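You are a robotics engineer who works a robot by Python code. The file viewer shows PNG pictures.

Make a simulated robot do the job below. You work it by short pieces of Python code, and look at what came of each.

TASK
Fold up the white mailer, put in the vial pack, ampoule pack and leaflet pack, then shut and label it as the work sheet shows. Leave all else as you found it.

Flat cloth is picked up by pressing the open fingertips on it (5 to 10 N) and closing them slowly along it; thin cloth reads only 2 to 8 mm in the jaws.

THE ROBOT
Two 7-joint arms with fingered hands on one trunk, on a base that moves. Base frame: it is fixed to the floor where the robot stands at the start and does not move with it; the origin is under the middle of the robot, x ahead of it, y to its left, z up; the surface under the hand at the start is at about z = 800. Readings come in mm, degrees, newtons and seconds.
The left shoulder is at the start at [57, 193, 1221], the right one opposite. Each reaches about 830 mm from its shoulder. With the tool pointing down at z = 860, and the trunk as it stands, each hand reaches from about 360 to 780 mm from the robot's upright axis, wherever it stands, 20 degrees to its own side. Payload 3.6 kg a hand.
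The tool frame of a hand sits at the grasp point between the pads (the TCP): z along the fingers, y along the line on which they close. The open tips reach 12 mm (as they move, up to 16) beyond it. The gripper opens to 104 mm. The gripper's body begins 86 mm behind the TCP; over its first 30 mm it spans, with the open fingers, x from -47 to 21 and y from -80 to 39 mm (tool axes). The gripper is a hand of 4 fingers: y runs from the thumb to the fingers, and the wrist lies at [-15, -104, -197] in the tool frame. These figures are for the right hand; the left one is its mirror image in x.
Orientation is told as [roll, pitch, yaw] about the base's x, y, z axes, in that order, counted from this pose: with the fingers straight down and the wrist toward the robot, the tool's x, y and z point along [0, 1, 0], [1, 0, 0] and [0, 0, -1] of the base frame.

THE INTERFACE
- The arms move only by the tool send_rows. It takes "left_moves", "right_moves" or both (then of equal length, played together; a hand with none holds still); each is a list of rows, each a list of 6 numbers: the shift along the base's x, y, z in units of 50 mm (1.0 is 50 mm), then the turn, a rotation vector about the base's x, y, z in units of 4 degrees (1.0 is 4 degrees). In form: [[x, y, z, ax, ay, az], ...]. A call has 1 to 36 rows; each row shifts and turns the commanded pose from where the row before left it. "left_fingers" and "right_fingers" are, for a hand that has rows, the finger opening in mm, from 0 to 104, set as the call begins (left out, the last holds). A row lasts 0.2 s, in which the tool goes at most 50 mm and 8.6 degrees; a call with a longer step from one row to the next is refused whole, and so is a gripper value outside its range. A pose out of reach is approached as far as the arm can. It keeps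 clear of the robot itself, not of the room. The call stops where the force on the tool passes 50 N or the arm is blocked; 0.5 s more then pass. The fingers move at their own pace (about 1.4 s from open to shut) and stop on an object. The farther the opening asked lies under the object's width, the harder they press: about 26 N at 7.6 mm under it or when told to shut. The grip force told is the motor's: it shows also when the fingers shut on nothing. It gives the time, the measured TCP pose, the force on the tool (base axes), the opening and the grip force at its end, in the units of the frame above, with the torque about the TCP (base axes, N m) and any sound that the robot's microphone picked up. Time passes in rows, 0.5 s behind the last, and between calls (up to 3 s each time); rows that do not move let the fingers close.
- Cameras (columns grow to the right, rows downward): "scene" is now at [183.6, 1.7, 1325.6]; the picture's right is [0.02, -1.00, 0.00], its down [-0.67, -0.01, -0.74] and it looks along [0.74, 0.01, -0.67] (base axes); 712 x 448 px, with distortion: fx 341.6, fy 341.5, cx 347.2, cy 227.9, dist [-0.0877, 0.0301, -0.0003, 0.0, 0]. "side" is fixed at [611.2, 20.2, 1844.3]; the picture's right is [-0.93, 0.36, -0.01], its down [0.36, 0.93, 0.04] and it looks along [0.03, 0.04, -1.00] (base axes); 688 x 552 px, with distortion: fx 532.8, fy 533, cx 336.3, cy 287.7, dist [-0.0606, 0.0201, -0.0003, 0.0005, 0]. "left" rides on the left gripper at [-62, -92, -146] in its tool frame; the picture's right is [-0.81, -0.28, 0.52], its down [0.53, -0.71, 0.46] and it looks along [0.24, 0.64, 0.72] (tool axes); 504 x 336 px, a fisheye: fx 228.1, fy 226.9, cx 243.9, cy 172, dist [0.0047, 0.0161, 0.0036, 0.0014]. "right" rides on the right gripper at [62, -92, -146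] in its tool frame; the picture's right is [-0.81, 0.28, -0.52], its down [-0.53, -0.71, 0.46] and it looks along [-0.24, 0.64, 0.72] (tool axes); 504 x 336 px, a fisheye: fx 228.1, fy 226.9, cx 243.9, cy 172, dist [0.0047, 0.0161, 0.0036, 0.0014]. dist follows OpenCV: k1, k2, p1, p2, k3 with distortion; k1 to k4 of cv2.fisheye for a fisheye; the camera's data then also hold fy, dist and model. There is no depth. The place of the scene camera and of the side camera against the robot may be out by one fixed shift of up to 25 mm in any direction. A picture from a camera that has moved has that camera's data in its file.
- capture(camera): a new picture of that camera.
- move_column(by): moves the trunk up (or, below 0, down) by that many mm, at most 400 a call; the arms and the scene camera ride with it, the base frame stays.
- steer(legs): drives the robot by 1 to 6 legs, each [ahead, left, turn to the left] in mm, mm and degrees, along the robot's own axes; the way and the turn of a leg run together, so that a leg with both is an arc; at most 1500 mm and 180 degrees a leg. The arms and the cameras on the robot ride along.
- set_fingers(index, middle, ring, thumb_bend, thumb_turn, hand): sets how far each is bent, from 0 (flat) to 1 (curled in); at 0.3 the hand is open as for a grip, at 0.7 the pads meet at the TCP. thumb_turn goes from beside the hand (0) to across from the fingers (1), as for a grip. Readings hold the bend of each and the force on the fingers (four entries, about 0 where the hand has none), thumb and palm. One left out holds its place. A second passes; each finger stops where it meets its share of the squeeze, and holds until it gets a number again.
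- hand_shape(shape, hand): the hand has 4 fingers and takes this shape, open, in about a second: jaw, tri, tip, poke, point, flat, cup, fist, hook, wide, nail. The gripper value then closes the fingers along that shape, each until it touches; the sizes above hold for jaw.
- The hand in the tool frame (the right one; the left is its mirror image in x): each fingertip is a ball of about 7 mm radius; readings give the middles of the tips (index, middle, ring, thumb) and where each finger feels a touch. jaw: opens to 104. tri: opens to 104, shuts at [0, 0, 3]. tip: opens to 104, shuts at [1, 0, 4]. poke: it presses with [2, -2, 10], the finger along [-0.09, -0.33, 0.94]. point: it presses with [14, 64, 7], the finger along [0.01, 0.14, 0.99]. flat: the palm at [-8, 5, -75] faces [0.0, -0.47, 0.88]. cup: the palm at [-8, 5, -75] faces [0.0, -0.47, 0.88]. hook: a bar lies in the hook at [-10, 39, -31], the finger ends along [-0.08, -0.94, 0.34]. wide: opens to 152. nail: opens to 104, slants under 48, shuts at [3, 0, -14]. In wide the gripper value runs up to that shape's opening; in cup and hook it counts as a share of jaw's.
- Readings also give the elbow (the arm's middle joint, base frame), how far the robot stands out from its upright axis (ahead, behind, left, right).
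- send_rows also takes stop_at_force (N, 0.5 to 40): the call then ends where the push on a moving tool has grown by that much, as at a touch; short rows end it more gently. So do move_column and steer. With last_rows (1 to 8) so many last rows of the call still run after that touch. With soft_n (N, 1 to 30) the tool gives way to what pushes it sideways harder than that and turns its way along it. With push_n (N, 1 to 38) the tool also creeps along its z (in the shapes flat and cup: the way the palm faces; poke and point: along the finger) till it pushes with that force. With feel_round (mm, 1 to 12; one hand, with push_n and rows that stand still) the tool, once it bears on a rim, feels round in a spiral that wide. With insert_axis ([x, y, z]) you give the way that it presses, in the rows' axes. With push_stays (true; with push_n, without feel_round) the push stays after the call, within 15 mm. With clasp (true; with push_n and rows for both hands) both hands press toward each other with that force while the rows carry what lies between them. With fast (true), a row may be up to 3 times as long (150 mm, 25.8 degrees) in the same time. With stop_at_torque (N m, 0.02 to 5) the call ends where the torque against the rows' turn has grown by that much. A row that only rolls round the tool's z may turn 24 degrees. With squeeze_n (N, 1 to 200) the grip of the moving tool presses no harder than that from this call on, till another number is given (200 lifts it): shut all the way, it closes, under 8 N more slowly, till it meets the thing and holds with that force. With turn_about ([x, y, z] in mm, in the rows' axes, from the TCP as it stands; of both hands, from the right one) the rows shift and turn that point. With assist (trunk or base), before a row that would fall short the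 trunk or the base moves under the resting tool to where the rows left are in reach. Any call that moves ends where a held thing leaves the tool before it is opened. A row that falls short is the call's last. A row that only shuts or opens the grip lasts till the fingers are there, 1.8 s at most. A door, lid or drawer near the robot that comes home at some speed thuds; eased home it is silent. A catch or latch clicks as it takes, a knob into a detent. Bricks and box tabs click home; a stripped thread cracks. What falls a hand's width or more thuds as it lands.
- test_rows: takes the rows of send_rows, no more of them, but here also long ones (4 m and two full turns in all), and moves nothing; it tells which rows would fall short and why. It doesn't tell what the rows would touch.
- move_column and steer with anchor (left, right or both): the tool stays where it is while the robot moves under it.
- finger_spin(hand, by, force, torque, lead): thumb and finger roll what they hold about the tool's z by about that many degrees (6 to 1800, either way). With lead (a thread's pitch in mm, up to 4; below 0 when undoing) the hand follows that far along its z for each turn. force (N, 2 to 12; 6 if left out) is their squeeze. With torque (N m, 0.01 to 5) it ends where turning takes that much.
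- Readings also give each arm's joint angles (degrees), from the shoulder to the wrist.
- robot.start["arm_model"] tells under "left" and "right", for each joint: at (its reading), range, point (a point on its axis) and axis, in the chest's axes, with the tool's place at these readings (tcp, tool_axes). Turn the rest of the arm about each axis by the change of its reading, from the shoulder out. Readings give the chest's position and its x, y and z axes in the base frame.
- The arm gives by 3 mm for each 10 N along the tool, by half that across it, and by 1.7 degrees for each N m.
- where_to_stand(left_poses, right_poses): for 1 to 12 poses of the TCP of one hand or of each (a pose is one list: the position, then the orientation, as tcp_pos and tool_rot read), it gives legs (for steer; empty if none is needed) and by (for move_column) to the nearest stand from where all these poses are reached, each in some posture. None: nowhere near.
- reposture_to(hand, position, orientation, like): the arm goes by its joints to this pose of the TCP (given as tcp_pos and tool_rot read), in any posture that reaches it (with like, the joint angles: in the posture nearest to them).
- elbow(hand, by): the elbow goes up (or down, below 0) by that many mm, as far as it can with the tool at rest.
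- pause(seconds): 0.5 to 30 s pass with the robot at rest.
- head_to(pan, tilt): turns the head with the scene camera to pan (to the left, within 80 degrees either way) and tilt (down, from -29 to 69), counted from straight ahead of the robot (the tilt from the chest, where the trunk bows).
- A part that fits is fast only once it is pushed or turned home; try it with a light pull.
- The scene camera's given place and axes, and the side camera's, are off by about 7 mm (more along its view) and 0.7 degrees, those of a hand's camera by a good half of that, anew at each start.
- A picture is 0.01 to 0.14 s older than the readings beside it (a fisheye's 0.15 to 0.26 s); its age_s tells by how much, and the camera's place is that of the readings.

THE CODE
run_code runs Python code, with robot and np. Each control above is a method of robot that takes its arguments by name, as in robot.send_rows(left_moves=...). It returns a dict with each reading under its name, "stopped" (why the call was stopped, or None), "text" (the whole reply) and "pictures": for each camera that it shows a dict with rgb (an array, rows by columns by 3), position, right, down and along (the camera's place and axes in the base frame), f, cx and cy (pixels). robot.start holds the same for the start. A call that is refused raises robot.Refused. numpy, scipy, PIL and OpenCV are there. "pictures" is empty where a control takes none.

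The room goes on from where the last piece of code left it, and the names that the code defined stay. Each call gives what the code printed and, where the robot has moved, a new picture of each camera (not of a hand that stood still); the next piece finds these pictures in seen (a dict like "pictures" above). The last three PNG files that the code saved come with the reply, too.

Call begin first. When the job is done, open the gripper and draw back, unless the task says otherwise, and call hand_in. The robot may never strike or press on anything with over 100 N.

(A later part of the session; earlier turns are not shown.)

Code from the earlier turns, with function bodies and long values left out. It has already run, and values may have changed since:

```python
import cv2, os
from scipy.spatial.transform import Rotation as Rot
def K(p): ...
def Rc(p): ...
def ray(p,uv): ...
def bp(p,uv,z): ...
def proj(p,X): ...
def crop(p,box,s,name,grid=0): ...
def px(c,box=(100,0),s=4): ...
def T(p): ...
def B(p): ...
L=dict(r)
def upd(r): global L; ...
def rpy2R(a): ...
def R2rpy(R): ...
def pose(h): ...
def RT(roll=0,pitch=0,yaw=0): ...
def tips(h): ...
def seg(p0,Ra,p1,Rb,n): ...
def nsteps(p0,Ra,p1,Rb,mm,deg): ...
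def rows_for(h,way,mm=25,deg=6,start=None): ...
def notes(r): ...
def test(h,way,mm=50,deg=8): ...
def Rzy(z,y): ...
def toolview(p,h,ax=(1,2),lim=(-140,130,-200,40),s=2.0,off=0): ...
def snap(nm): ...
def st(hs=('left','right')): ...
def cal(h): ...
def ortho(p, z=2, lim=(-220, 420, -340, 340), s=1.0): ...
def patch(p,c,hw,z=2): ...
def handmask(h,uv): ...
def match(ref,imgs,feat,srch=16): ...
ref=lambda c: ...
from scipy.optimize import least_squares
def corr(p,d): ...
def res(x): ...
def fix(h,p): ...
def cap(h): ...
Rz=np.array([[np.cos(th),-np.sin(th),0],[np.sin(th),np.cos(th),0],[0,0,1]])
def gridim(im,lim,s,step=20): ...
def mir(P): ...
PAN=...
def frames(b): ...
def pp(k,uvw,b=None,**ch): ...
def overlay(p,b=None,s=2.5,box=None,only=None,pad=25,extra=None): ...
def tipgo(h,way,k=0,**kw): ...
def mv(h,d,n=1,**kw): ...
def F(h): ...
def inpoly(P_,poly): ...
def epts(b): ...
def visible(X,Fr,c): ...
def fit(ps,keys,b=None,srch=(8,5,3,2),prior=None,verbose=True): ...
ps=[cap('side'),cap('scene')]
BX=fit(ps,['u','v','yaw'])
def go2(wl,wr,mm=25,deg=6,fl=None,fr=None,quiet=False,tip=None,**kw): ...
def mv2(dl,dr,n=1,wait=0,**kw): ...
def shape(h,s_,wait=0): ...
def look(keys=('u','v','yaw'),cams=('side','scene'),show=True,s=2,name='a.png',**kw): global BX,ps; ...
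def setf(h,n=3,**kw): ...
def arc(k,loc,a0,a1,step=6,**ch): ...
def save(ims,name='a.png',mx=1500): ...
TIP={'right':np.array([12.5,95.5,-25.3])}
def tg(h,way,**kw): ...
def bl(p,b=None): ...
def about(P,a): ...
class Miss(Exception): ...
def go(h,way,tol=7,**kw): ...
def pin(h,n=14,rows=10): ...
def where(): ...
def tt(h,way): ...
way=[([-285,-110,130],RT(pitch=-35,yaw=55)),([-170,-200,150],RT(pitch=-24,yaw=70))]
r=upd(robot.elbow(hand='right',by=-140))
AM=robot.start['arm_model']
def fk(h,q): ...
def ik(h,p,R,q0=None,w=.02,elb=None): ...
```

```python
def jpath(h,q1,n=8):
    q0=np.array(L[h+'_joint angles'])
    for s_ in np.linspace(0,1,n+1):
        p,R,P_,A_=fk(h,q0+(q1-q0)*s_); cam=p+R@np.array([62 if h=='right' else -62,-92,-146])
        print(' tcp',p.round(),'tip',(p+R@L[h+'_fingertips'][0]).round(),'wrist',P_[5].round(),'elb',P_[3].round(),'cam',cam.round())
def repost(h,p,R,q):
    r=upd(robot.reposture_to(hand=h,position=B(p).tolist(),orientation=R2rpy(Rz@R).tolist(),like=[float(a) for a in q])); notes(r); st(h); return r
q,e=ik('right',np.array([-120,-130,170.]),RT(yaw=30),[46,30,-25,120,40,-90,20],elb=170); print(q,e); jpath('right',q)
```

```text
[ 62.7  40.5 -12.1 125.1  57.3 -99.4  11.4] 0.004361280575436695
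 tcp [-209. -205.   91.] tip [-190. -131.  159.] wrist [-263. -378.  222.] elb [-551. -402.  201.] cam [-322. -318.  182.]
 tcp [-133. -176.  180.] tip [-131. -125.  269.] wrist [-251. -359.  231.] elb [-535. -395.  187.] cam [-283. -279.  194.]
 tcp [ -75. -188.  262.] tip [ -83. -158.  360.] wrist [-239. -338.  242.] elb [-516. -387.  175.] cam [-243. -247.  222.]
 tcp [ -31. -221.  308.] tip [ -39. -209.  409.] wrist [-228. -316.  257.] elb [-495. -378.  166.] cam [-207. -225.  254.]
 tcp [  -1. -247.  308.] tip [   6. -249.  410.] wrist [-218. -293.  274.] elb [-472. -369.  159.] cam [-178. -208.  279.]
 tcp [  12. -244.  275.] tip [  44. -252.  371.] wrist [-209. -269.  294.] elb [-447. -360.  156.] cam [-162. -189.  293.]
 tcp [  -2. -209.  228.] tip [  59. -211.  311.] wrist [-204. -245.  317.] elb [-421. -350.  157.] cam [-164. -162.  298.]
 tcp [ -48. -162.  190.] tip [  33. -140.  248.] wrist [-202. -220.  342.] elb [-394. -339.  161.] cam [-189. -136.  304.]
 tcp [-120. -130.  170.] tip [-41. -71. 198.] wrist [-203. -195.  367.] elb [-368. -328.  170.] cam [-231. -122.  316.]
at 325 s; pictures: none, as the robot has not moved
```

```python
go('left',[([-150,230,150],RT(yaw=-55))])
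repost('right',np.array([-120,-130,170.]),RT(yaw=30),q)
shape('right','jaw'); shape('left','point',1); setf('left',index=0.0)
TIP['left']=np.array([-12.5,96,-25.3])
r=upd(robot.steer(legs=[[65,0,0]])); notes(r); where(); st()
BX.update(F=19,B=17)
go('right',[(bl([-12,-35,70]),RT(yaw=70))],f=80); go('right',[(bl([-12,-35,15]),None)],mm=4)
pin('right',18)
look(('u','v','yaw','F','B','lid'))
```

```text
left p [-148.1  231.6  149.7] rpy [  0.1  -0.4 -54.9] F [ 0.6 -0.2  0.2] w 89.2 ff [0.0, 0.0, 0.0, 0.0, 0.1, 0.0] j [103, 69, -75, 123, 87, -56, -3] elb [-397.  539.  336.] out [544.0, 550.0]
right p [-120.8 -129.6  170.1] rpy [-0.2  0.  29.9] F [-0.6 -1.3  0.8] w 52.9 ff [0.0, 0.0, 0.0, 0.0, 0.0, 0.0] j [63, 47, -18, 125, 60, -92, 15] elb [-378. -351.  202.] out [544.0, 493.0]
left [0.0, 1.0, 1.0, 0.98, 0.87] [[-11.5, 95.6, -23.8], [10.4, -6.7, -57.0], [25.7, -9.7, -63.0], [-17.3, 30.9, -27.3]]
robot [-529.7   63. ] 0.4769779131612779 chest [-478.4   62.   372. ] 28.561383379744125
left p [-83.8 231.9 150.4] rpy [ -0.   -0.3 -55. ] F [0.3 0.4 0.7] w 50.7 ff [0.0, 0.1, 0.0, 0.1, 0.0, 0.1] j [103, 69, -75, 123, 87, -56, -3] elb [-329.  540.  334.] out [544.0, 492.0]
right p [ -55.3 -129.   169.7] rpy [-0.1  0.  29.9] F [ 0.3 -0.1  0. ] w 101.7 ff [0.0, 0.0, 0.1, 0.0, 0.0, 0.1] j [63, 47, -18, 125, 60, -92, 15] elb [-313. -353.  201.] out [544.0, 492.0]
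right p [-119.   -35.9   71.1] rpy [-0.1  0.1 69.8] F [ 0.9  0.  -0.2] w 81.3 ff [0.0, 0.0, 0.1, 0.0, 0.1, 0.0] j [55, 42, -30, 124, 67, -81, -18] elb [-330. -328.  154.] out [544.0, 465.0]
right p [-121.4  -34.8   18.8] rpy [-0.2  0.  69.9] F [ 0.5 -0.   1. ] w 81.3 ff [0.0, 0.0, 0.1, 0.1, 0.1, 0.0] j [49, 41, -33, 120, 63, -74, -23] elb [-354. -324.  140.] out [544.0, 463.0]
right p [-120.6  -35.    14.6] rpy [-0.6 -0.8 69.8] F [-3.2 -2.6 20.1] w 80.4 ff [0.0, 11.6, 0.0, 0.0, 8.0, 0.0] j [48, 41, -33, 120, 62, -73, -24] elb [-357. -325.  141.] out [544.0, 464.0]
[-110.1   11.2   10.9  -95.     4.4   11.5 -137.   -80.5   11. ]
{'u': -114.5, 'v': -1.4, 'yaw': 5.3, 'F': 19.2, 'B': 22.3, 'lid': 0.7} n 1313 med 0.45
at 346 s; pictures: scene, right, left, side, a.png
```

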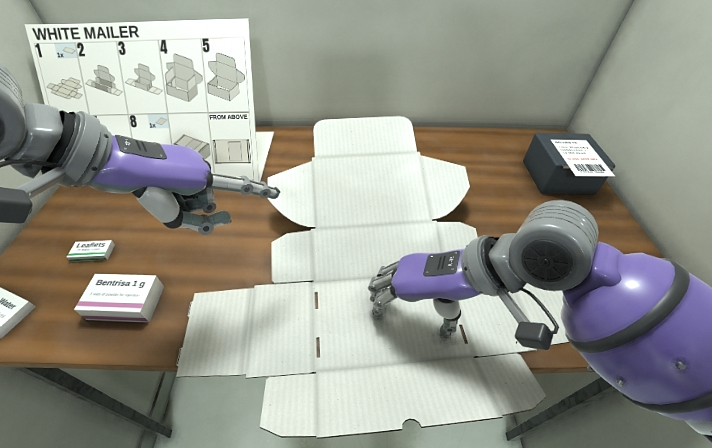

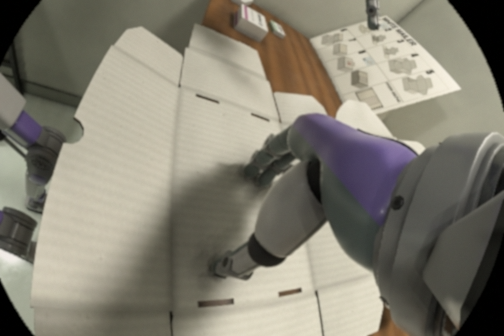

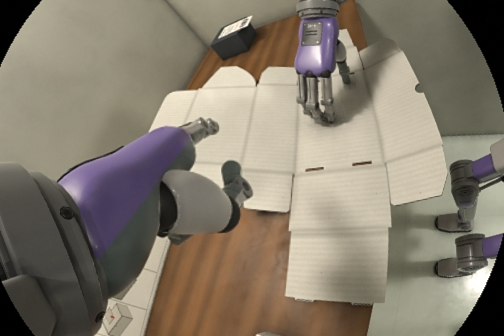

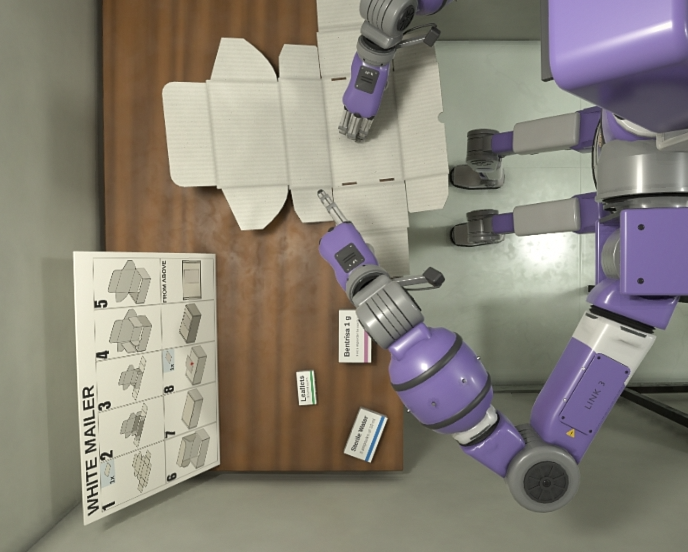

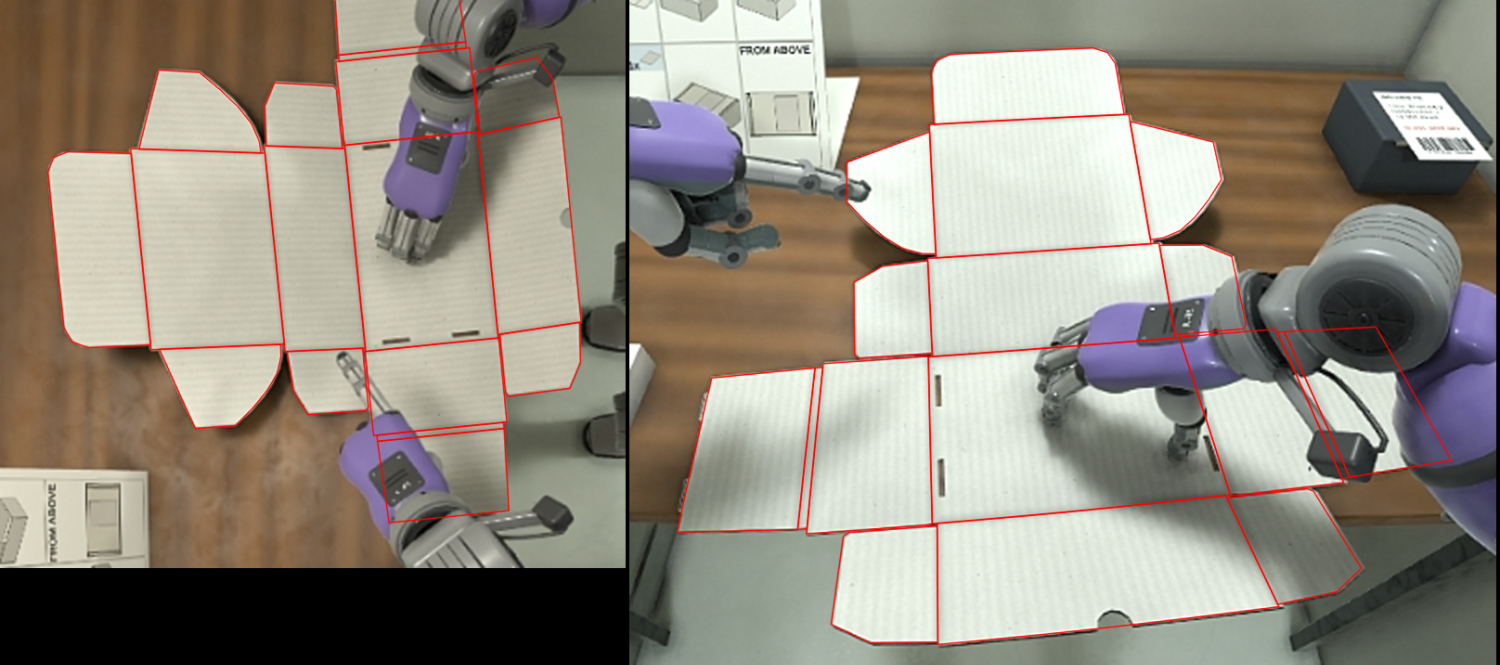

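```python
from scipy.optimize import brentq
THB=[((0,-58,2),(0,-41,-53),(0,-52,-21.5)),((0,0,1),(0,-25,-50),(0,-10,-20)),((6,-3,-41),(3,-39,-53),(5,-19,-30)),((18,31,-27),(8,-15,-56),(14,14,-35)),((2,-22,-15),(1,-42,-53),(2,-44,-22)),((0,-84,-15),(0,-42,-53),(0,-66,-30)),((40,56,-46),(25,12,-82),(35,44,-65)),((0,-29,4),(0,-33,-51),(0,-31,-20))]
def hspheres(h,ft=None):
    ft=np.array(L[h+'_fingertips'] if ft is None else ft,float).copy()
    if h=='left': ft[:,0]*=-1
    S=[]
    def cap_(n,a,b,r,k=3):
        for t in np.linspace(0,1,k+1)[:-1]: S.append((n,np.array(a)+(np.array(b)-np.array(a))*t,r))
    for k,(nm,m,l) in enumerate([('idx',(7,34,-84),(46,26,18)),('mid',(-11,35,-84),(53,29,18)),('ring',(-29,32,-84),(47,26,18))]):
        m=np.array(m,float); d=ft[k]-m; D=np.hypot(d[1],d[2]); ch=lambda a:np.cumsum(np.array(l)*np.exp(1j*np.array([0,a,1.8*a])))
        a=0 if D>=sum(l) else brentq(lambda a:abs(ch(a)[-1])-max(D,abs(ch(1.9)[-1])+.01),0,1.9)
        c=ch(a); c=c*((d[1]+1j*d[2])/c[-1]); J=[m]+[m+[d[0]*f,z.real,z.imag] for f,z in zip((.5,.8,1),c)]
        cap_(nm+'1',J[0],J[1],8.5,5); cap_(nm+'2',J[1],J[2],8.5); cap_(nm+'3',J[2],J[3],7.5,2); S.append((nm+'T',J[3],7.2))
    w=np.array([1/(np.linalg.norm(ft[3]-t[0])+1)**3 for t in THB]); w/=w.sum(); Tt=np.einsum('i,ijk->jk',w,np.array(THB,float)); e=ft[3]-Tt[0]
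    J=[np.array([2,-24,-98.]),Tt[1]+.3*e,Tt[2]+.7*e,ft[3]]
    cap_('th1',J[0],J[1],14,4); cap_('th2',J[1],J[2],9.5,4); cap_('th3',J[2],J[3],8); S.append(('thT',J[3],7.5))
    for x in (-30,-13,4): cap_('palm',(x,-42,-109),(x,38,-77),17,5)
    S+=[('flange',np.array([-13,-57,-127.]),36),('neck',np.array([-15,-80,-160.]),38),('wrist',np.array([-15,-104,-197.]),50),('cam',np.array([64,-98,-153.]),22),('cam',np.array([42,-85,-155.]),12)]
    P_=np.array([s[1] for s in S],float)
    if h=='left': P_[:,0]*=-1
    return [s[0] for s in S],P_,np.array([s[2] for s in S],float)
def polydist(q,poly):
    poly=np.array(poly,float); d=np.full(len(q),1e9)
    for i in range(len(poly)):
        a,b=poly[i-1],poly[i]; t=np.clip((q[:,:2]-a)@(b-a)/((b-a)@(b-a)),0,1); d=np.minimum(d,np.linalg.norm(q[:,:2]-a-t[:,None]*(b-a),axis=1))
    d[inpoly(q,poly)]=0; return np.hypot(d,q[:,2])
OBS={'table':((-190,-500,-30),(395,680,0)),'wallR':((-2000,-900,-900),(900,-503,2000)),'wallL':((-2000,700,-900),(900,900,2000)),'wallB':((400,-900,-900),(900,900,2000)),'sheet':((175,232,0),(400,680,330)),'disp':((150,-460,0),(290,-325,85)),'vial':((-140,350,0),(-70,465,48)),'leaf':((-28,470,0),(18,545,22)),'amp':((-170,540,0),(-80,660,28))}
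def world(h,p,R,ft=None,q=None):
    n,P_,r_=hspheres(h,ft); X=p+P_@R.T
    if q is not None:
        J=fk(h,q)[2]; fr=[.25,.42,.58,.75,1]; X=np.vstack([X,[J[5]+(J[3]-J[5])*f for f in fr],[J[3]+(J[1]-J[3])*f for f in (.3,.6)]]); r_=np.r_[r_,50,68,64,45,62,55,55]; n=n+['fore']*4+['elbow','upper','upper']
    return n,X,r_
def clear(h,p,R,b=None,ft=None,q=None,lim=15,other=None):
    n,X,r_=world(h,p,R,ft,q); Fr=frames(b or BX); out={}
    for k in PAN:
        d=polydist((X-Fr[k][1])@Fr[k][0],PAN[k][1])-r_-1.3; out[k]=(d.min(),n[d.argmin()])
    for k,(lo,hi) in OBS.items():
        d=np.linalg.norm(np.maximum(0,np.maximum(np.array(lo)-X,X-np.array(hi))),axis=1)-r_; out[k]=(d.min(),n[d.argmin()])
    if other is not None:
        n2,X2,r2=other; D=np.linalg.norm(X[:,None]-X2[None],axis=2)-r_[:,None]-r2[None]; i,j=np.unravel_index(D.argmin(),D.shape); out['other']=(D.min(),n[i]+'/'+n2[j])
    return ' '.join(f'{k}:{v[1]}={v[0]:.0f}' for k,v in sorted(out.items(),key=lambda a:a[1][0]) if v[0]<lim)
def OT(h): return 'left' if h=='right' else 'right'
def now(h): return world(h,*pose(h),q=L[h+'_joint angles'])
def chk(h,way,tip=True,ft=None,lim=15,elb=None,other=True,q=None):
    q=np.array(L[h+'_joint angles']) if q is None else q; R=pose(h)[1]; o=now(OT(h)) if other is True else (other or None)
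    for w in way:
        R=R if w[1] is None else w[1]; p=np.array(w[0],float)-(R@TIP[h] if tip else 0); b={**BX,**(w[2] if len(w)>2 else {})}
        q,e=ik(h,p,R,q,elb=elb); print(np.array(w[0]).round(),w[2] if len(w)>2 else '','IKERR %.0f'%e if e>1 else '',clear(h,p,R,b,ft,q,lim,o))
    return q
def drawsph(im,p,box,s,hs=('left','right')):
    for h in hs:
        n,X,r_=now(h); uv=proj(p,B(X)); d=np.linalg.norm(B(X)-p['position'],axis=1)
        for g,rr in zip(uv,r_/d*p['f']): cv2.circle(im,tuple(np.round((g-box[:2]+.5)*s).astype(int).tolist()),int(rr*s),(0,255,0),1)
    return im
bx=(280,0,560,420); save([drawsph(overlay(ps[0],s=2.5,box=bx),ps[0],bx,2.5)])
Q1=RT(pitch=-33,yaw=-62)
way=[(pp('dL',[235,215,-10]),Q1),(pp('dL',[245,145,-13]),Q1)]
for a,y_,v_,rr in [(30,-65,142,243),(40,-72,138,240),(50,-80,132,232),(62,-88,125,222),(75,-95,120,215),(88,-98,120,210)]:
    way.append((pp('dL',[rr,v_,-9],B=a),RT(pitch=-33+(a-22)*.3,yaw=y_),dict(B=a)))
chk('left',way,elb=230)
```

```text
[ 91. 234.  56.]   vial:cam=-10 table:mid3=5
[108. 165.  58.]   dL:idx2=-9 vial:cam=4 table:mid3=6
[ 95. 161.  82.] {'B': 30}  dL:idx3=-8
[ 77. 155. 105.] {'B': 40}  dL:idx3=-9
[ 53. 147. 121.] {'B': 50}  dL:idx2=-9
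[ 22. 137. 132.] {'B': 62}  dL:idx2=-8
[-11. 129. 140.] {'B': 75}  dL:idx2=-0
[-43. 126. 142.] {'B': 88}  dL:idxT=2
at 346 s; pictures: a.png
```

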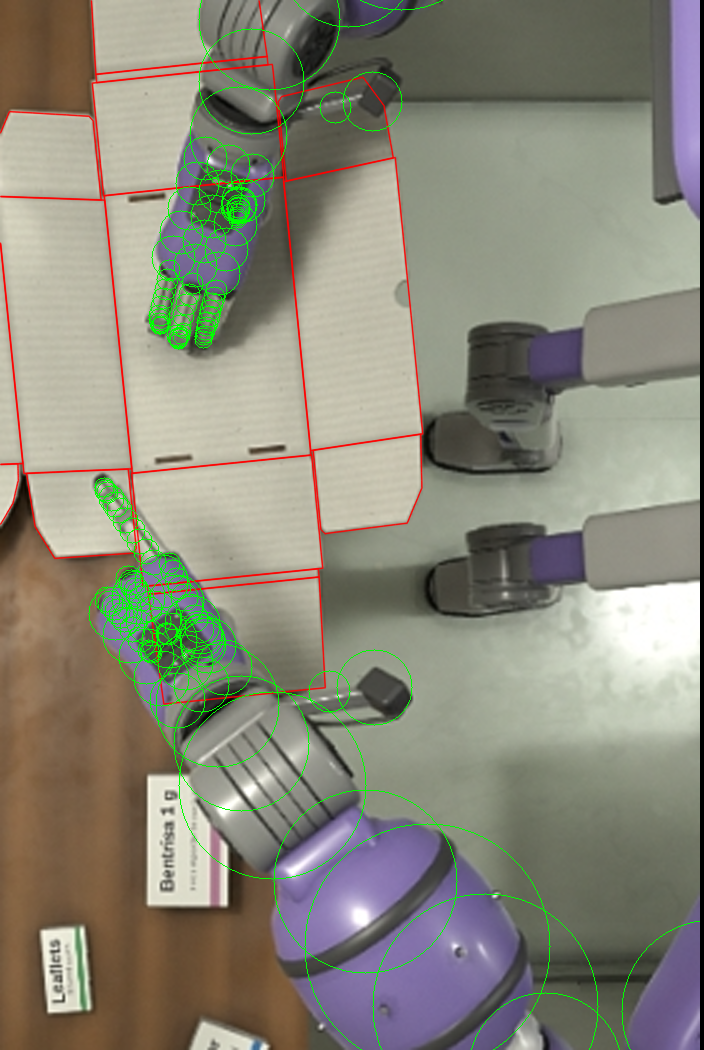

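```python
Q1=RT(pitch=-30,yaw=-76)
way=[([20,225,130],RT(pitch=-15,yaw=-70)),(pp('dL',[245,205,40]),Q1),(pp('dL',[245,205,-10]),Q1),(pp('dL',[248,150,-13]),Q1)]
for a,y_,v_,rr in [(30,-78,145,246),(40,-82,138,242),(50,-87,130,234),(62,-92,122,222),(75,-97,115,212),(88,-100,110,205)]:
    way.append((pp('dL',[rr,v_,-10],B=a),RT(pitch=-30-min(a-22,20)*.4+max(0,a-50)*.4,yaw=y_),dict(B=a)))
chk('left',way,elb=230); tt('left',[w[:2] for w in way])
for a in (75,88): print(a,clear('right',*pose('right'),{**BX,'B':a},q=L['right_joint angles'],lim=30))
```

```text
[ 20 225 130]   
[ 81. 223. 106.]   
[101. 224.  60.]  IKERR 16 table:mid3=14
[110. 170.  59.]  IKERR 10 dL:idx2=-10 table:mid3=13
[ 98. 164.  82.] {'B': 30} IKERR 6 dL:idx2=-9
[ 79. 155. 106.] {'B': 40} IKERR 3 dL:idx2=-9
[ 55. 145. 122.] {'B': 50}  dL:idx2=-6
[ 23. 134. 132.] {'B': 62}  dL:idx2=-1
[-10. 124. 137.] {'B': 75}  dL:idx3=3 lid:idxT=12
[-41. 116. 137.] {'B': 88}  dL:idxT=2 lid:idxT=8
left hand would fall short: row 3, 4, 5, 6 (row 3: the arm is stretched; short by 39.0 mm and 0.0 degrees; another posture of the arm reaches the last pose; with assist the robot looks for a place from which the rows are in reach)
75 base:thT=0 table:thT=4 sR:thT=24 B:ringT=27
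88 base:thT=0 table:thT=4 B:ring2=23 sR:thT=24 lid:palm=29
at 346 s; pictures: scene, side
```

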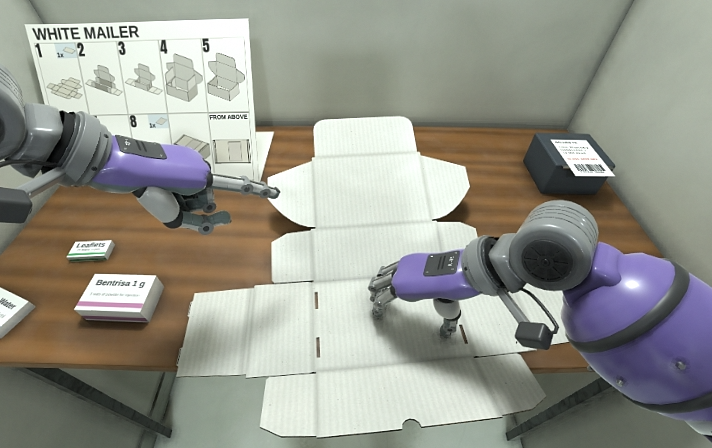

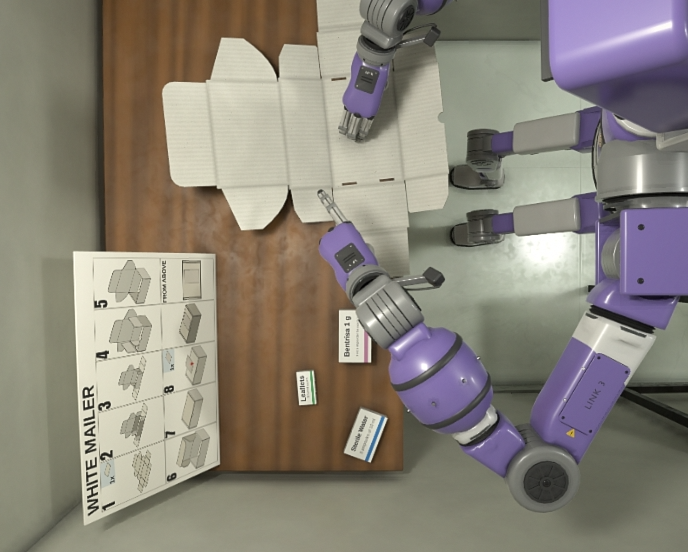

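```python
r=upd(robot.steer(legs=[[50,10,0]],anchor='right')); notes(r); where(); st()
pin('right',18,6)
look(('u','v','yaw','F','B'),show=False)
def mkway():
    way=[([20,225,130],RT(pitch=-15,yaw=-70)),(pp('dL',[245,205,40]),Q1),(pp('dL',[245,205,-10]),Q1),(pp('dL',[248,150,-15]),Q1)]
    for a,y_,v_,rr in [(30,-78,145,246),(40,-82,138,242),(50,-87,130,234),(62,-92,122,222),(75,-97,115,212),(88,-100,110,205)]:
        way.append((pp('dL',[rr,v_,-10],B=a),RT(pitch=-30-min(a-22,20)*.4+max(0,a-50)*.4,yaw=y_),dict(B=a)))
    return way
way=mkway(); chk('left',way,elb=230); tt('left',[w[:2] for w in way])
```

```text
robot [-483.3   77.4] 0.1769779131612772 chest [-432.3   73.   372.8] 28.48964989793445
left p [-35.6 242.6 150.1] rpy [  0.1  -0.3 -55. ] F [-0.1  0.8 -0.4] w 50.7 ff [0.0, 0.0, 0.0, 0.0, 0.0, 0.0] j [103, 69, -75, 123, 87, -56, -3] elb [-281.  547.  334.] out [544.0, 487.0]
right p [-121.4  -33.4   13.3] rpy [-0.4 -0.2 70.2] F [ 0.9  0.7 17.9] w 75.9 ff [0.0, 7.3, 0.1, 0.1, 10.7, 0.0] j [40, 47, -31, 130, 61, -71, -21] elb [-342. -339.  148.] out [544.0, 487.0]
right p [-121.4  -33.4   13.3] rpy [-0.4 -0.2 70.2] F [ 0.7  1.6 18.8] w 76.5 ff [0.0, 7.4, 0.0, 0.0, 10.6, 0.1] j [40, 47, -31, 130, 61, -71, -21] elb [-342. -339.  148.] out [544.0, 487.0]
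[-111.7   12.1    9.6  -95.4    4.4    9.8 -135.8  -75.2   10.6]
{'u': -114.5, 'v': -2.0, 'yaw': 5.4, 'F': 13.5, 'B': 22.3} n 1285 med 0.49
[ 20 225 130]   
[ 81. 222. 106.]   
[101. 224.  60.]   table:mid3=14
[111. 170.  57.]   dL:idx2=-8 table:mid3=11
[ 98. 164.  82.] {'B': 30}  dL:idx2=-9
[ 79. 155. 106.] {'B': 40}  dL:idx2=-9
[ 55. 144. 122.] {'B': 50}  dL:idx2=-6
[ 23. 133. 132.] {'B': 62}  dL:idx2=-1
[-10. 123. 137.] {'B': 75}  dL:idx3=3 lid:idxT=12
[-41. 115. 137.] {'B': 88}  dL:idxT=2 lid:idxT=8
every row is in reach
at 349 s; pictures: scene, right, left, side
```

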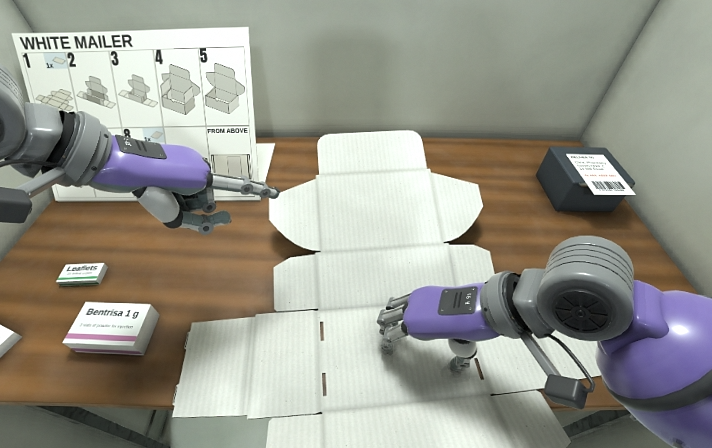

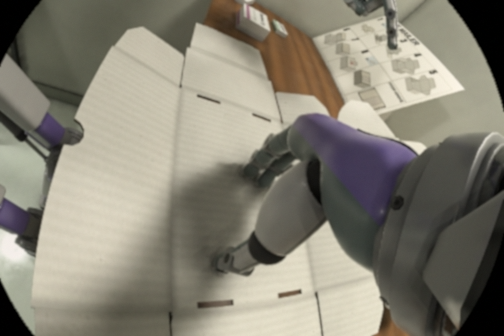

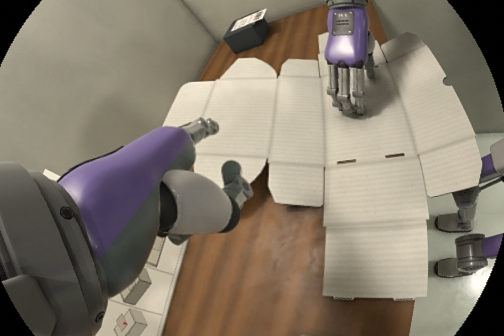

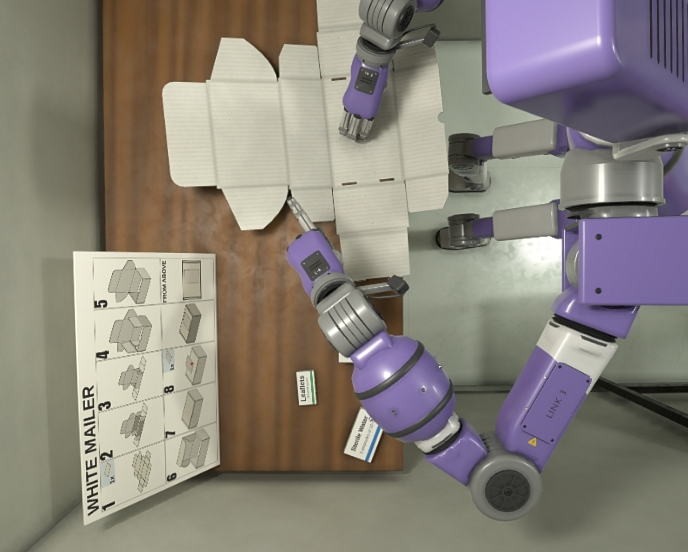

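```python
def cl(h,lim=20,b=None): print(h,'clear:',clear(h,*pose(h),b,q=L[h+'_joint angles'],lim=lim,other=now(OT(h))))
BX['F']=19
tg('left',[w[:2] for w in way[:2]],mm=20); cl('left',40)
tg('left',[way[2][:2]],mm=10); cl('left',40)
```

```text
left p [ 75.5 293.5  35.2] rpy [ -0.5 -30.2 -75.9] F [-0.4 -0.8 -0.2] w 50.7 ff [0.0, 0.1, 0.0, 0.0, 0.0, 0.0] j [80, 49, -63, 59, 142, -66, -96] elb [-230.  486.  239.] out [503.0, 487.0]
left clear: dL:idxT=39
left p [ 97.7 294.8  -9.7] rpy [  0.4 -29.9 -76.1] F [-0.4 -0.1 -0.1] w 50.7 ff [0.1, 0.1, 0.0, 0.1, 0.1, 0.1] j [81, 39, -62, 39, 140, -73, -105] elb [-201.  439.  220.] out [480.0, 487.0]
left clear: table:mid3=14 dL:idxT=21 sheet:palm=37
at 353 s; pictures: scene, left, side
```

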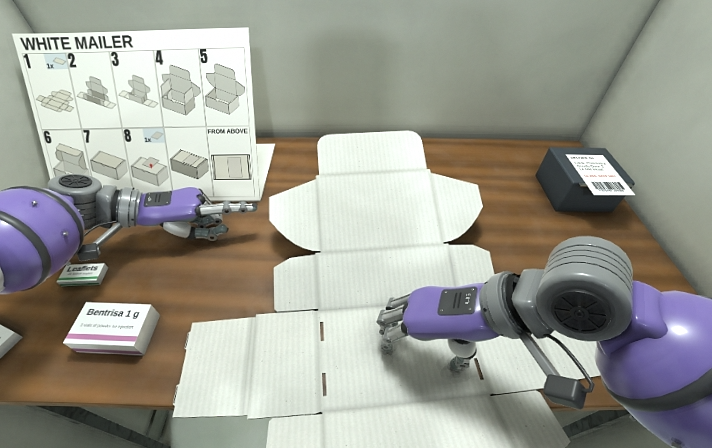

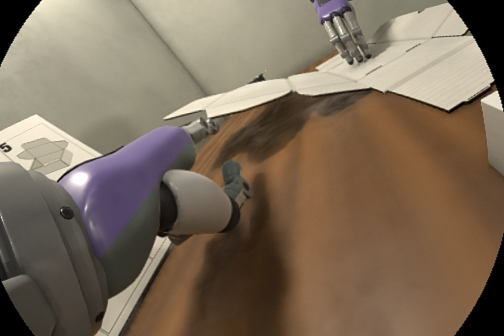

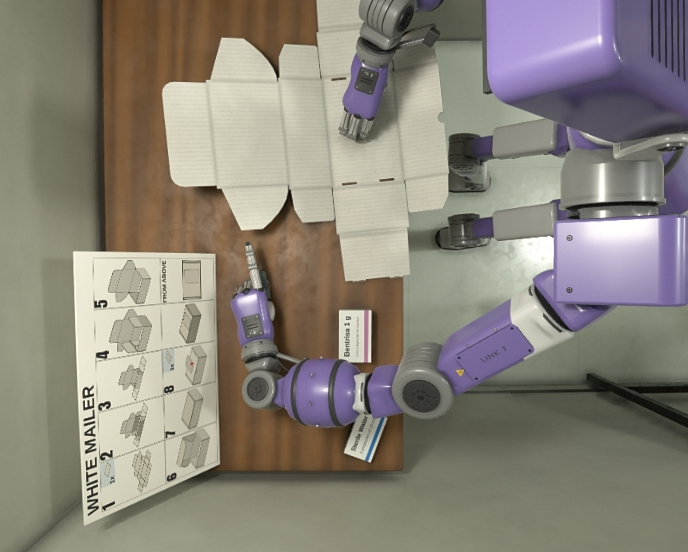

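```python
for w in way[3:8]:
    tg('left',[w[:2]],mm=6,quiet=True); print(w[2:],tips('left')[0],F('left'),L['left_finger forces'][:2],F('right'))
BX.update(B=55,dL=15,lid=8); look(('u','v','yaw','B','lid','dL'))
```

```text
() [110.9 169.2  55.9] [0.5 0.2 0.1] [0.2, 0.1] [ 1.2  2.  17.9]
({'B': 30},) [ 99.2 163.2  82.2] [-0.  -1.   0.3] [0.2, 0.2] [ 0.9  2.1 17.9]
({'B': 40},) [ 79.8 155.  110.3] [ 0.6 -0.3 -0.5] [0.7, 0.0] [ 0.5  1.5 17.9]
({'B': 50},) [ 59.8 143.3 117.6] [ 0.9  0.8 -1.2] [1.0, 0.1] [ 0.6  1.8 17.8]
({'B': 62},) [ 20.1 132.2 129. ] [ 2.3 -0.1  0.2] [1.6, 0.0] [-0.2  1.7 18.7]
{'u': -115.3, 'v': -2.1, 'yaw': 5.3, 'B': 60.6, 'lid': 5.0, 'dL': 4.5} n 1176 med 0.44
at 362 s; pictures: scene, left, side, a.png
```

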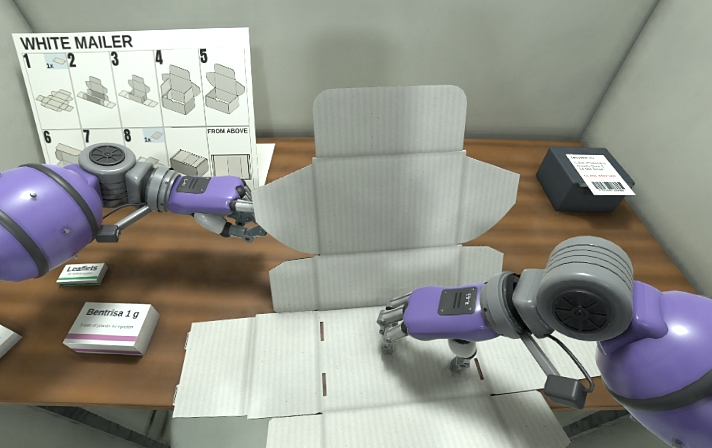

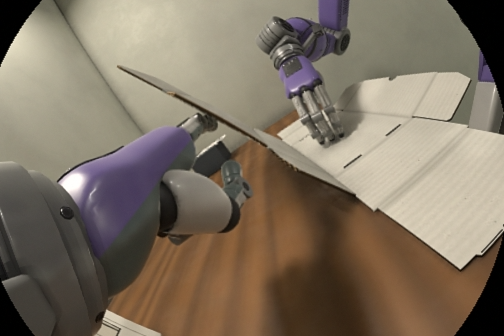

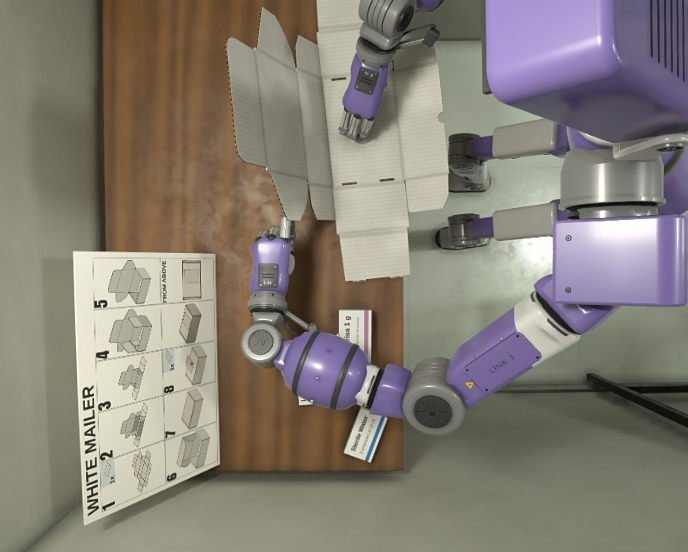

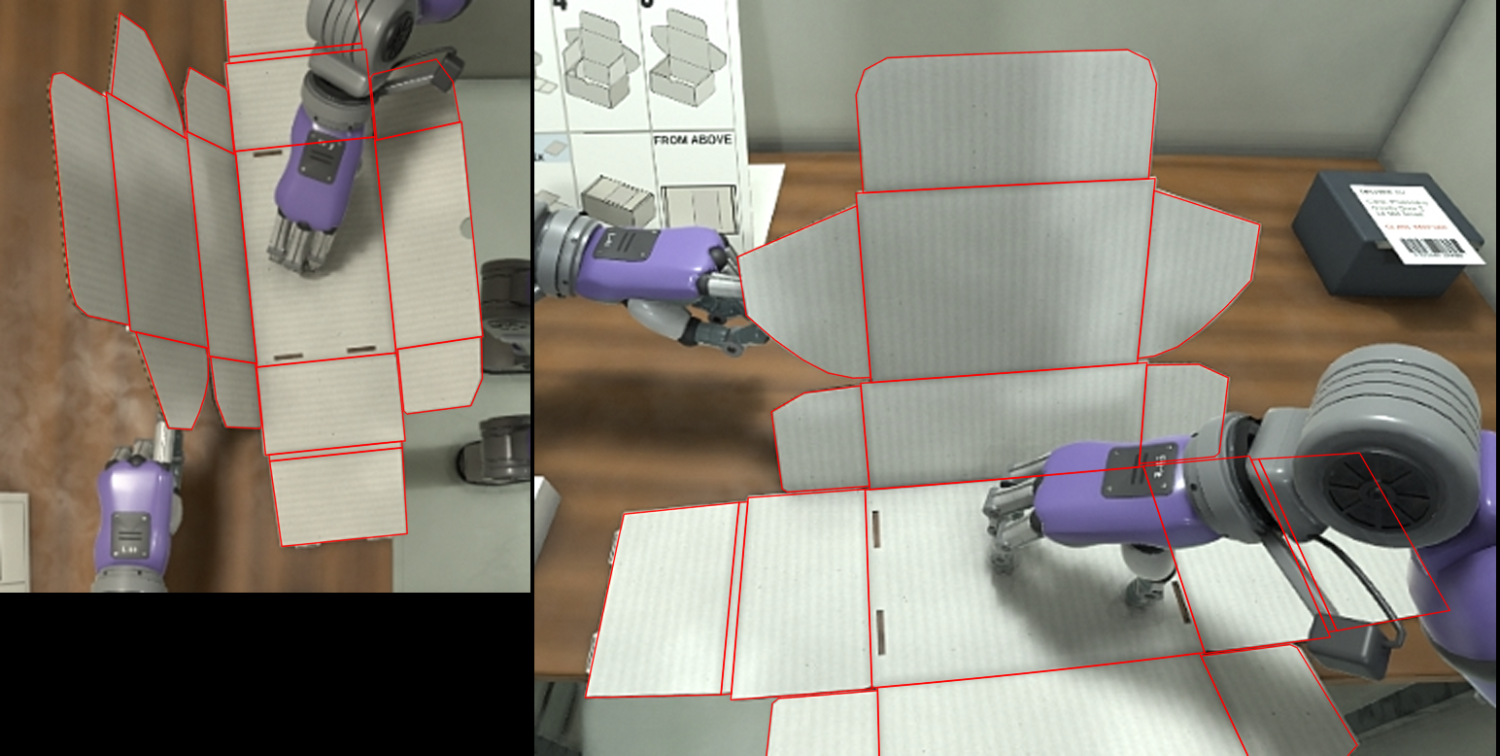

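```python
def pushB(a,rr=190,v=85,k='lid',yaw=-97,pitch=-22,**ch): return (pp(k,[rr,v,-9],B=a,**ch),RT(pitch=pitch,yaw=yaw),dict(B=a))
BX.update(lid=4,dL=2)
way=[(pp('dL',[212,112,-10],B=72),RT(pitch=-28,yaw=-97),dict(B=72)),pushB(80,200,95),pushB(88,190,85)]
chk('left',way,elb=230)
for w in way:
    tg('left',[w[:2]],mm=6,quiet=True); print(w[2:],tips('left')[0],F('left'),L['left_finger forces'][:2],F('right'))
BX.update(B=86); look(('u','v','yaw','B','lid','dL'),show=False)
tg('left',[pushB(a)[:2] for a in (76,64,52)],mm=8); cl('left',20,{**BX,'B':55})
BX.update(B=57,lid=0,dL=0); look(('u','v','yaw','B','lid','dL'),show=False)
```

```text
[ -7. 121. 136.] {'B': 72}  dL:idxT=-1 lid:idxT=9
[-26. 102. 129.] {'B': 80}  lid:idxT=-2 dL:idxT=-2
[-43.  90. 122.] {'B': 88}  lid:idxT=-3 dL:idx3=1 eBL:thT=13
({'B': 72},) [ -8.2 121.5 129.4] [ 2.4  0.9 -1.8] [1.5, 0.1] [-0.   1.7 17.2]
({'B': 80},) [-18.1  98.9 136.1] [ 1.3 -1.1 -2.1] [1.2, 0.0] [ 1.5  0.3 19.4]
({'B': 88},) [-41.1  86.2 131.2] [ 1.4  0.1 -0.9] [1.6, 0.0] [ 0.5  0.6 18.7]
{'u': -113.8, 'v': -2.3, 'yaw': 4.9, 'B': 89.1, 'lid': 1.3, 'dL': 3.6} n 793 med 0.44
left p [ 52.2 172.1  30.5] rpy [ -0.1 -22.  -96.9] F [ 0.2 -0.2  0. ] w 51.3 ff [0.1, 0.0, 0.1, 0.0, 0.0, 0.0] j [87, 36, -67, 63, 126, -71, -89] elb [-181.  426.  229.] out [428.0, 487.0]
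left clear: dL:idx2=2 lid:idx2=3
{'u': -114.8, 'v': -2.9, 'yaw': 4.7, 'B': 53.7, 'lid': -0.4, 'dL': 1.2} n 1246 med 0.42
at 371 s; pictures: scene, left, side
```

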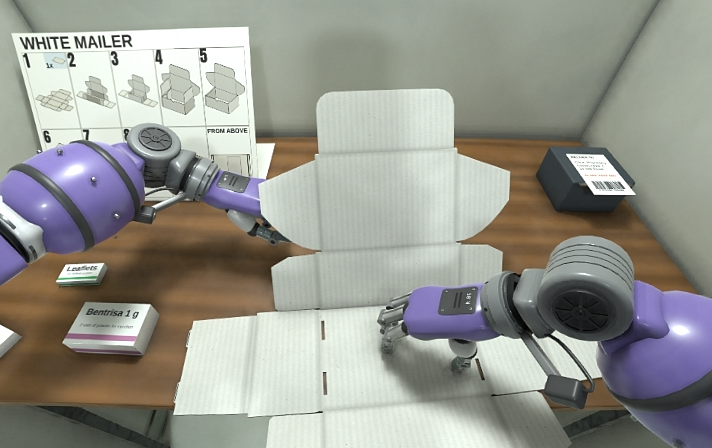

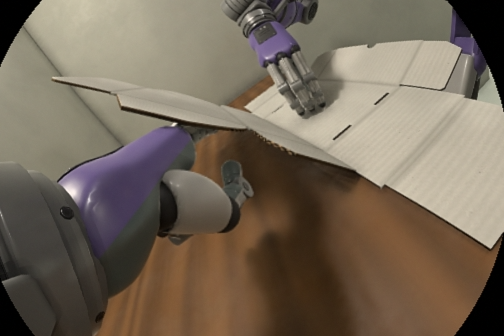

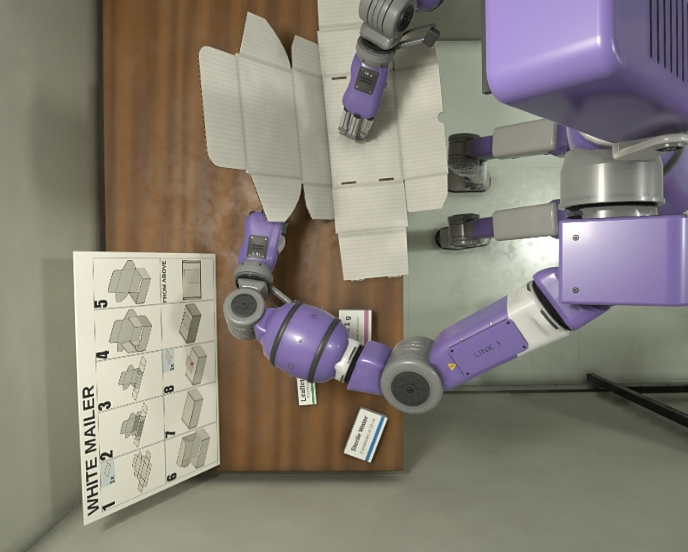

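```python
tg('left',[pushB(47)[:2]],quiet=True)
mv('right',[0,0,40],3)
go('right',[(None,None)]*3,f=104,quiet=True)
setf('right',n=1,thumb_bend=1.0); setf('right',n=1,thumb_bend=1.0)
TIP['right']=np.array(L['right_fingertips'][1])
Qp=RT(pitch=0,yaw=40)
for B_ in (125,130):
    chk('right',[(bl([-38,25,8]),Qp,dict(B=B_))],lim=40,elb=150,other=False)
way=[pushB(a,185,70,yaw=-97-(a>100)*3,pitch=-22+(a-60)*.3) for a in (60,75,90,105,115,123)]
chk('left',way,elb=250,lim=20,other=world('right',bl([-38,25,8])-Qp@TIP['right'],Qp))
tt('right',[(bl([-38,25,50]),Qp),(bl([-38,25,8]),Qp)]); tt('left',[w[:2] for w in way])
```

```text
right [0.31, 0.3, 0.3, 1.0, 0.73] [[6.1, 59.2, 2.3], [-10.6, 57.3, 4.0], [-28.6, 59.0, 0.5], [10.0, 35.4, -32.0]]
right [0.31, 0.3, 0.3, 1.0, 0.79] [[6.1, 59.2, 2.3], [-10.6, 57.3, 4.0], [-28.6, 59.0, 0.5], [7.3, 27.7, -19.5]]
[-155.   19.   10.] {'B': 125} IKERR 37 base:midT=-0 table:midT=3 F:idxT=17 tuck:wrist=25 lid:palm=30
[-155.   19.   10.] {'B': 130} IKERR 37 tuck:wrist=-1 base:midT=-0 table:midT=3 lid:palm=17 F:idxT=17 B:ring2=35
[14. 78. 97.] {'B': 60}  dL:idx2=-6 lid:idx2=-6
[-12.  76. 111.] {'B': 75}  lid:idx2=-1 dL:idx2=0 eBL:thT=18
[-42.  73. 117.] {'B': 90}  lid:idxT=1 dL:idx2=7 eBL:thT=16
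[-72.  71. 115.] {'B': 105}  lid:idxT=1 dL:thT=10 eBL:thT=19
[-91.  69. 110.] {'B': 115}  lid:idxT=1 dL:thT=10 eBL:thT=20
[-105.   68.  103.] {'B': 123}  lid:idxT=1 dL:thT=10
right hand would fall short: row 1, 2 (row 1: joint 4 at its end (1 is at the shoulder); short by 52.0 mm and 18.0 degrees; the last pose is in reach with the trunk moved by 50.0 mm; with assist the robot looks for a place from which the rows are in reach)
every row is in reach
at 382 s; pictures: scene, right, left, side
```

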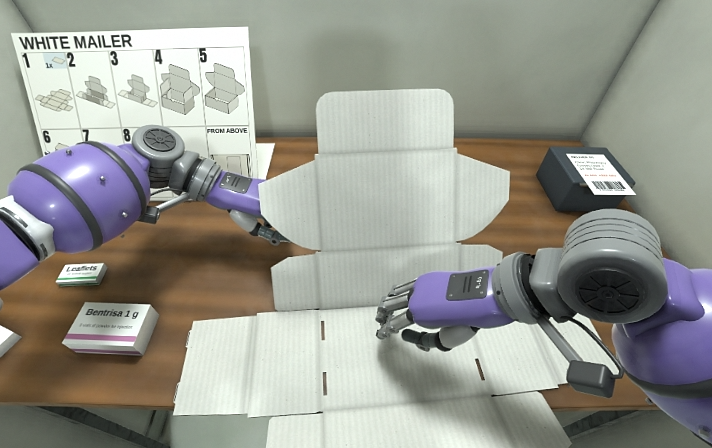

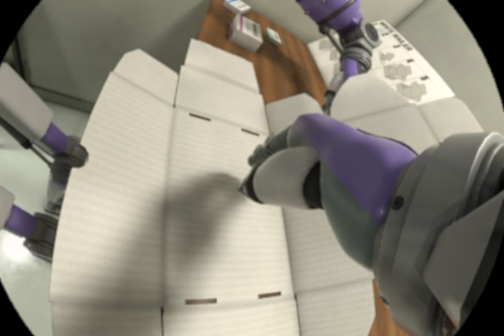

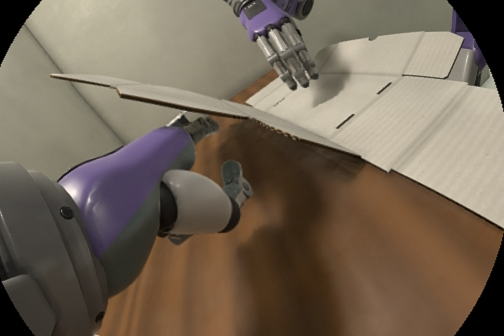

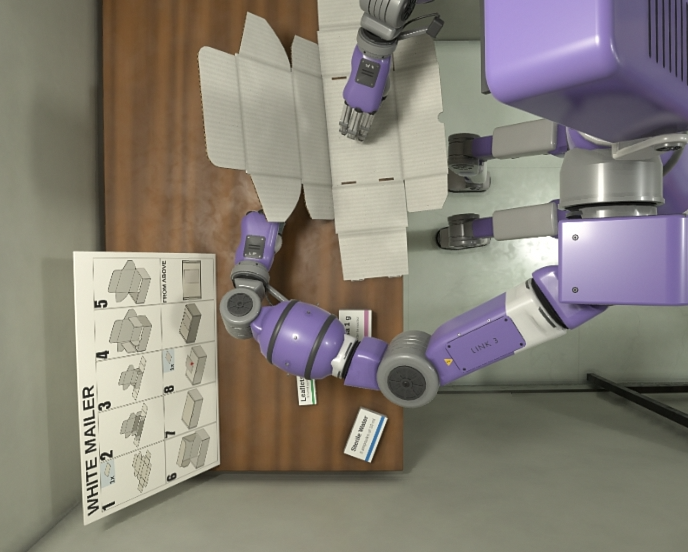

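```python
mv('right',[15,0,15],2)
r=upd(robot.steer(legs=[[-55,0,0]],anchor='left')); notes(r); where(); st()
look(('u','v','yaw','B'),show=False)
Qp=RT(pitch=-10,yaw=52); PP=bl([-38,20,8])
for B_ in (125,130): chk('right',[(PP,Qp,dict(B=B_))],lim=40,elb=150,other=False)
way=[pushB(a,185,70,yaw=-97-(a>100)*3,pitch=-22+(a-60)*.3) for a in (60,75,90,105,115,123)]
chk('left',way,elb=250,lim=12,other=world('right',PP-Qp@TIP['right'],Qp))
tt('right',[(PP+[0,0,45],Qp),(PP,Qp)]); tt('left',[w[:2] for w in way])
```

```text
robot [-540.    70.1] 0.07697791316127578 chest [-484.9   70.7  371.9] 28.515729153595654
left p [ 58.  172.7  24.1] rpy [  0.2 -21.7 -97.1] F [-0.1 -0.3  0.9] w 51.5 ff [0.0, 0.1, 0.1, 0.0, 0.0, 0.0] j [95, 17, -66, 22, 125, -85, -104] elb [-184.  330.  251.] out [358.0, 487.0]
right p [-164.1  -35.    61.2] rpy [ 0.   0.  70.3] F [-0.3 -0.2  0.6] w 22.1 ff [0.1, 0.0, 0.1, 0.0, 0.1, 0.1] j [48, 47, -29, 131, 67, -78, -17] elb [-366. -341.  158.] out [358.0, 487.0]
{'u': -114.2, 'v': -3.1, 'yaw': 4.8, 'B': 53.6} n 1346 med 0.45
[-154.   14.   10.] {'B': 125}  base:midT=-0 table:midT=3 F:idxT=15 lid:palm=36
[-154.   14.   10.] {'B': 130}  base:midT=-0 table:midT=3 F:idxT=15 lid:palm=23 tuck:wrist=24 B:ring2=37
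[15. 78. 97.] {'B': 60}  dL:idx2=-6 lid:idx2=-6
[-12.  76. 111.] {'B': 75}  lid:idx2=-1 dL:idx2=0
[-41.  73. 117.] {'B': 90}  lid:idxT=1 dL:idx2=7
[-71.  71. 115.] {'B': 105}  lid:idxT=1 dL:thT=11
[-90.  69. 110.] {'B': 115}  lid:idxT=1 dL:thT=10
[-105.   68.  103.] {'B': 123}  lid:idxT=1 dL:thT=10
every row is in reach
every row is in reach
at 385 s; pictures: scene, right, side
```

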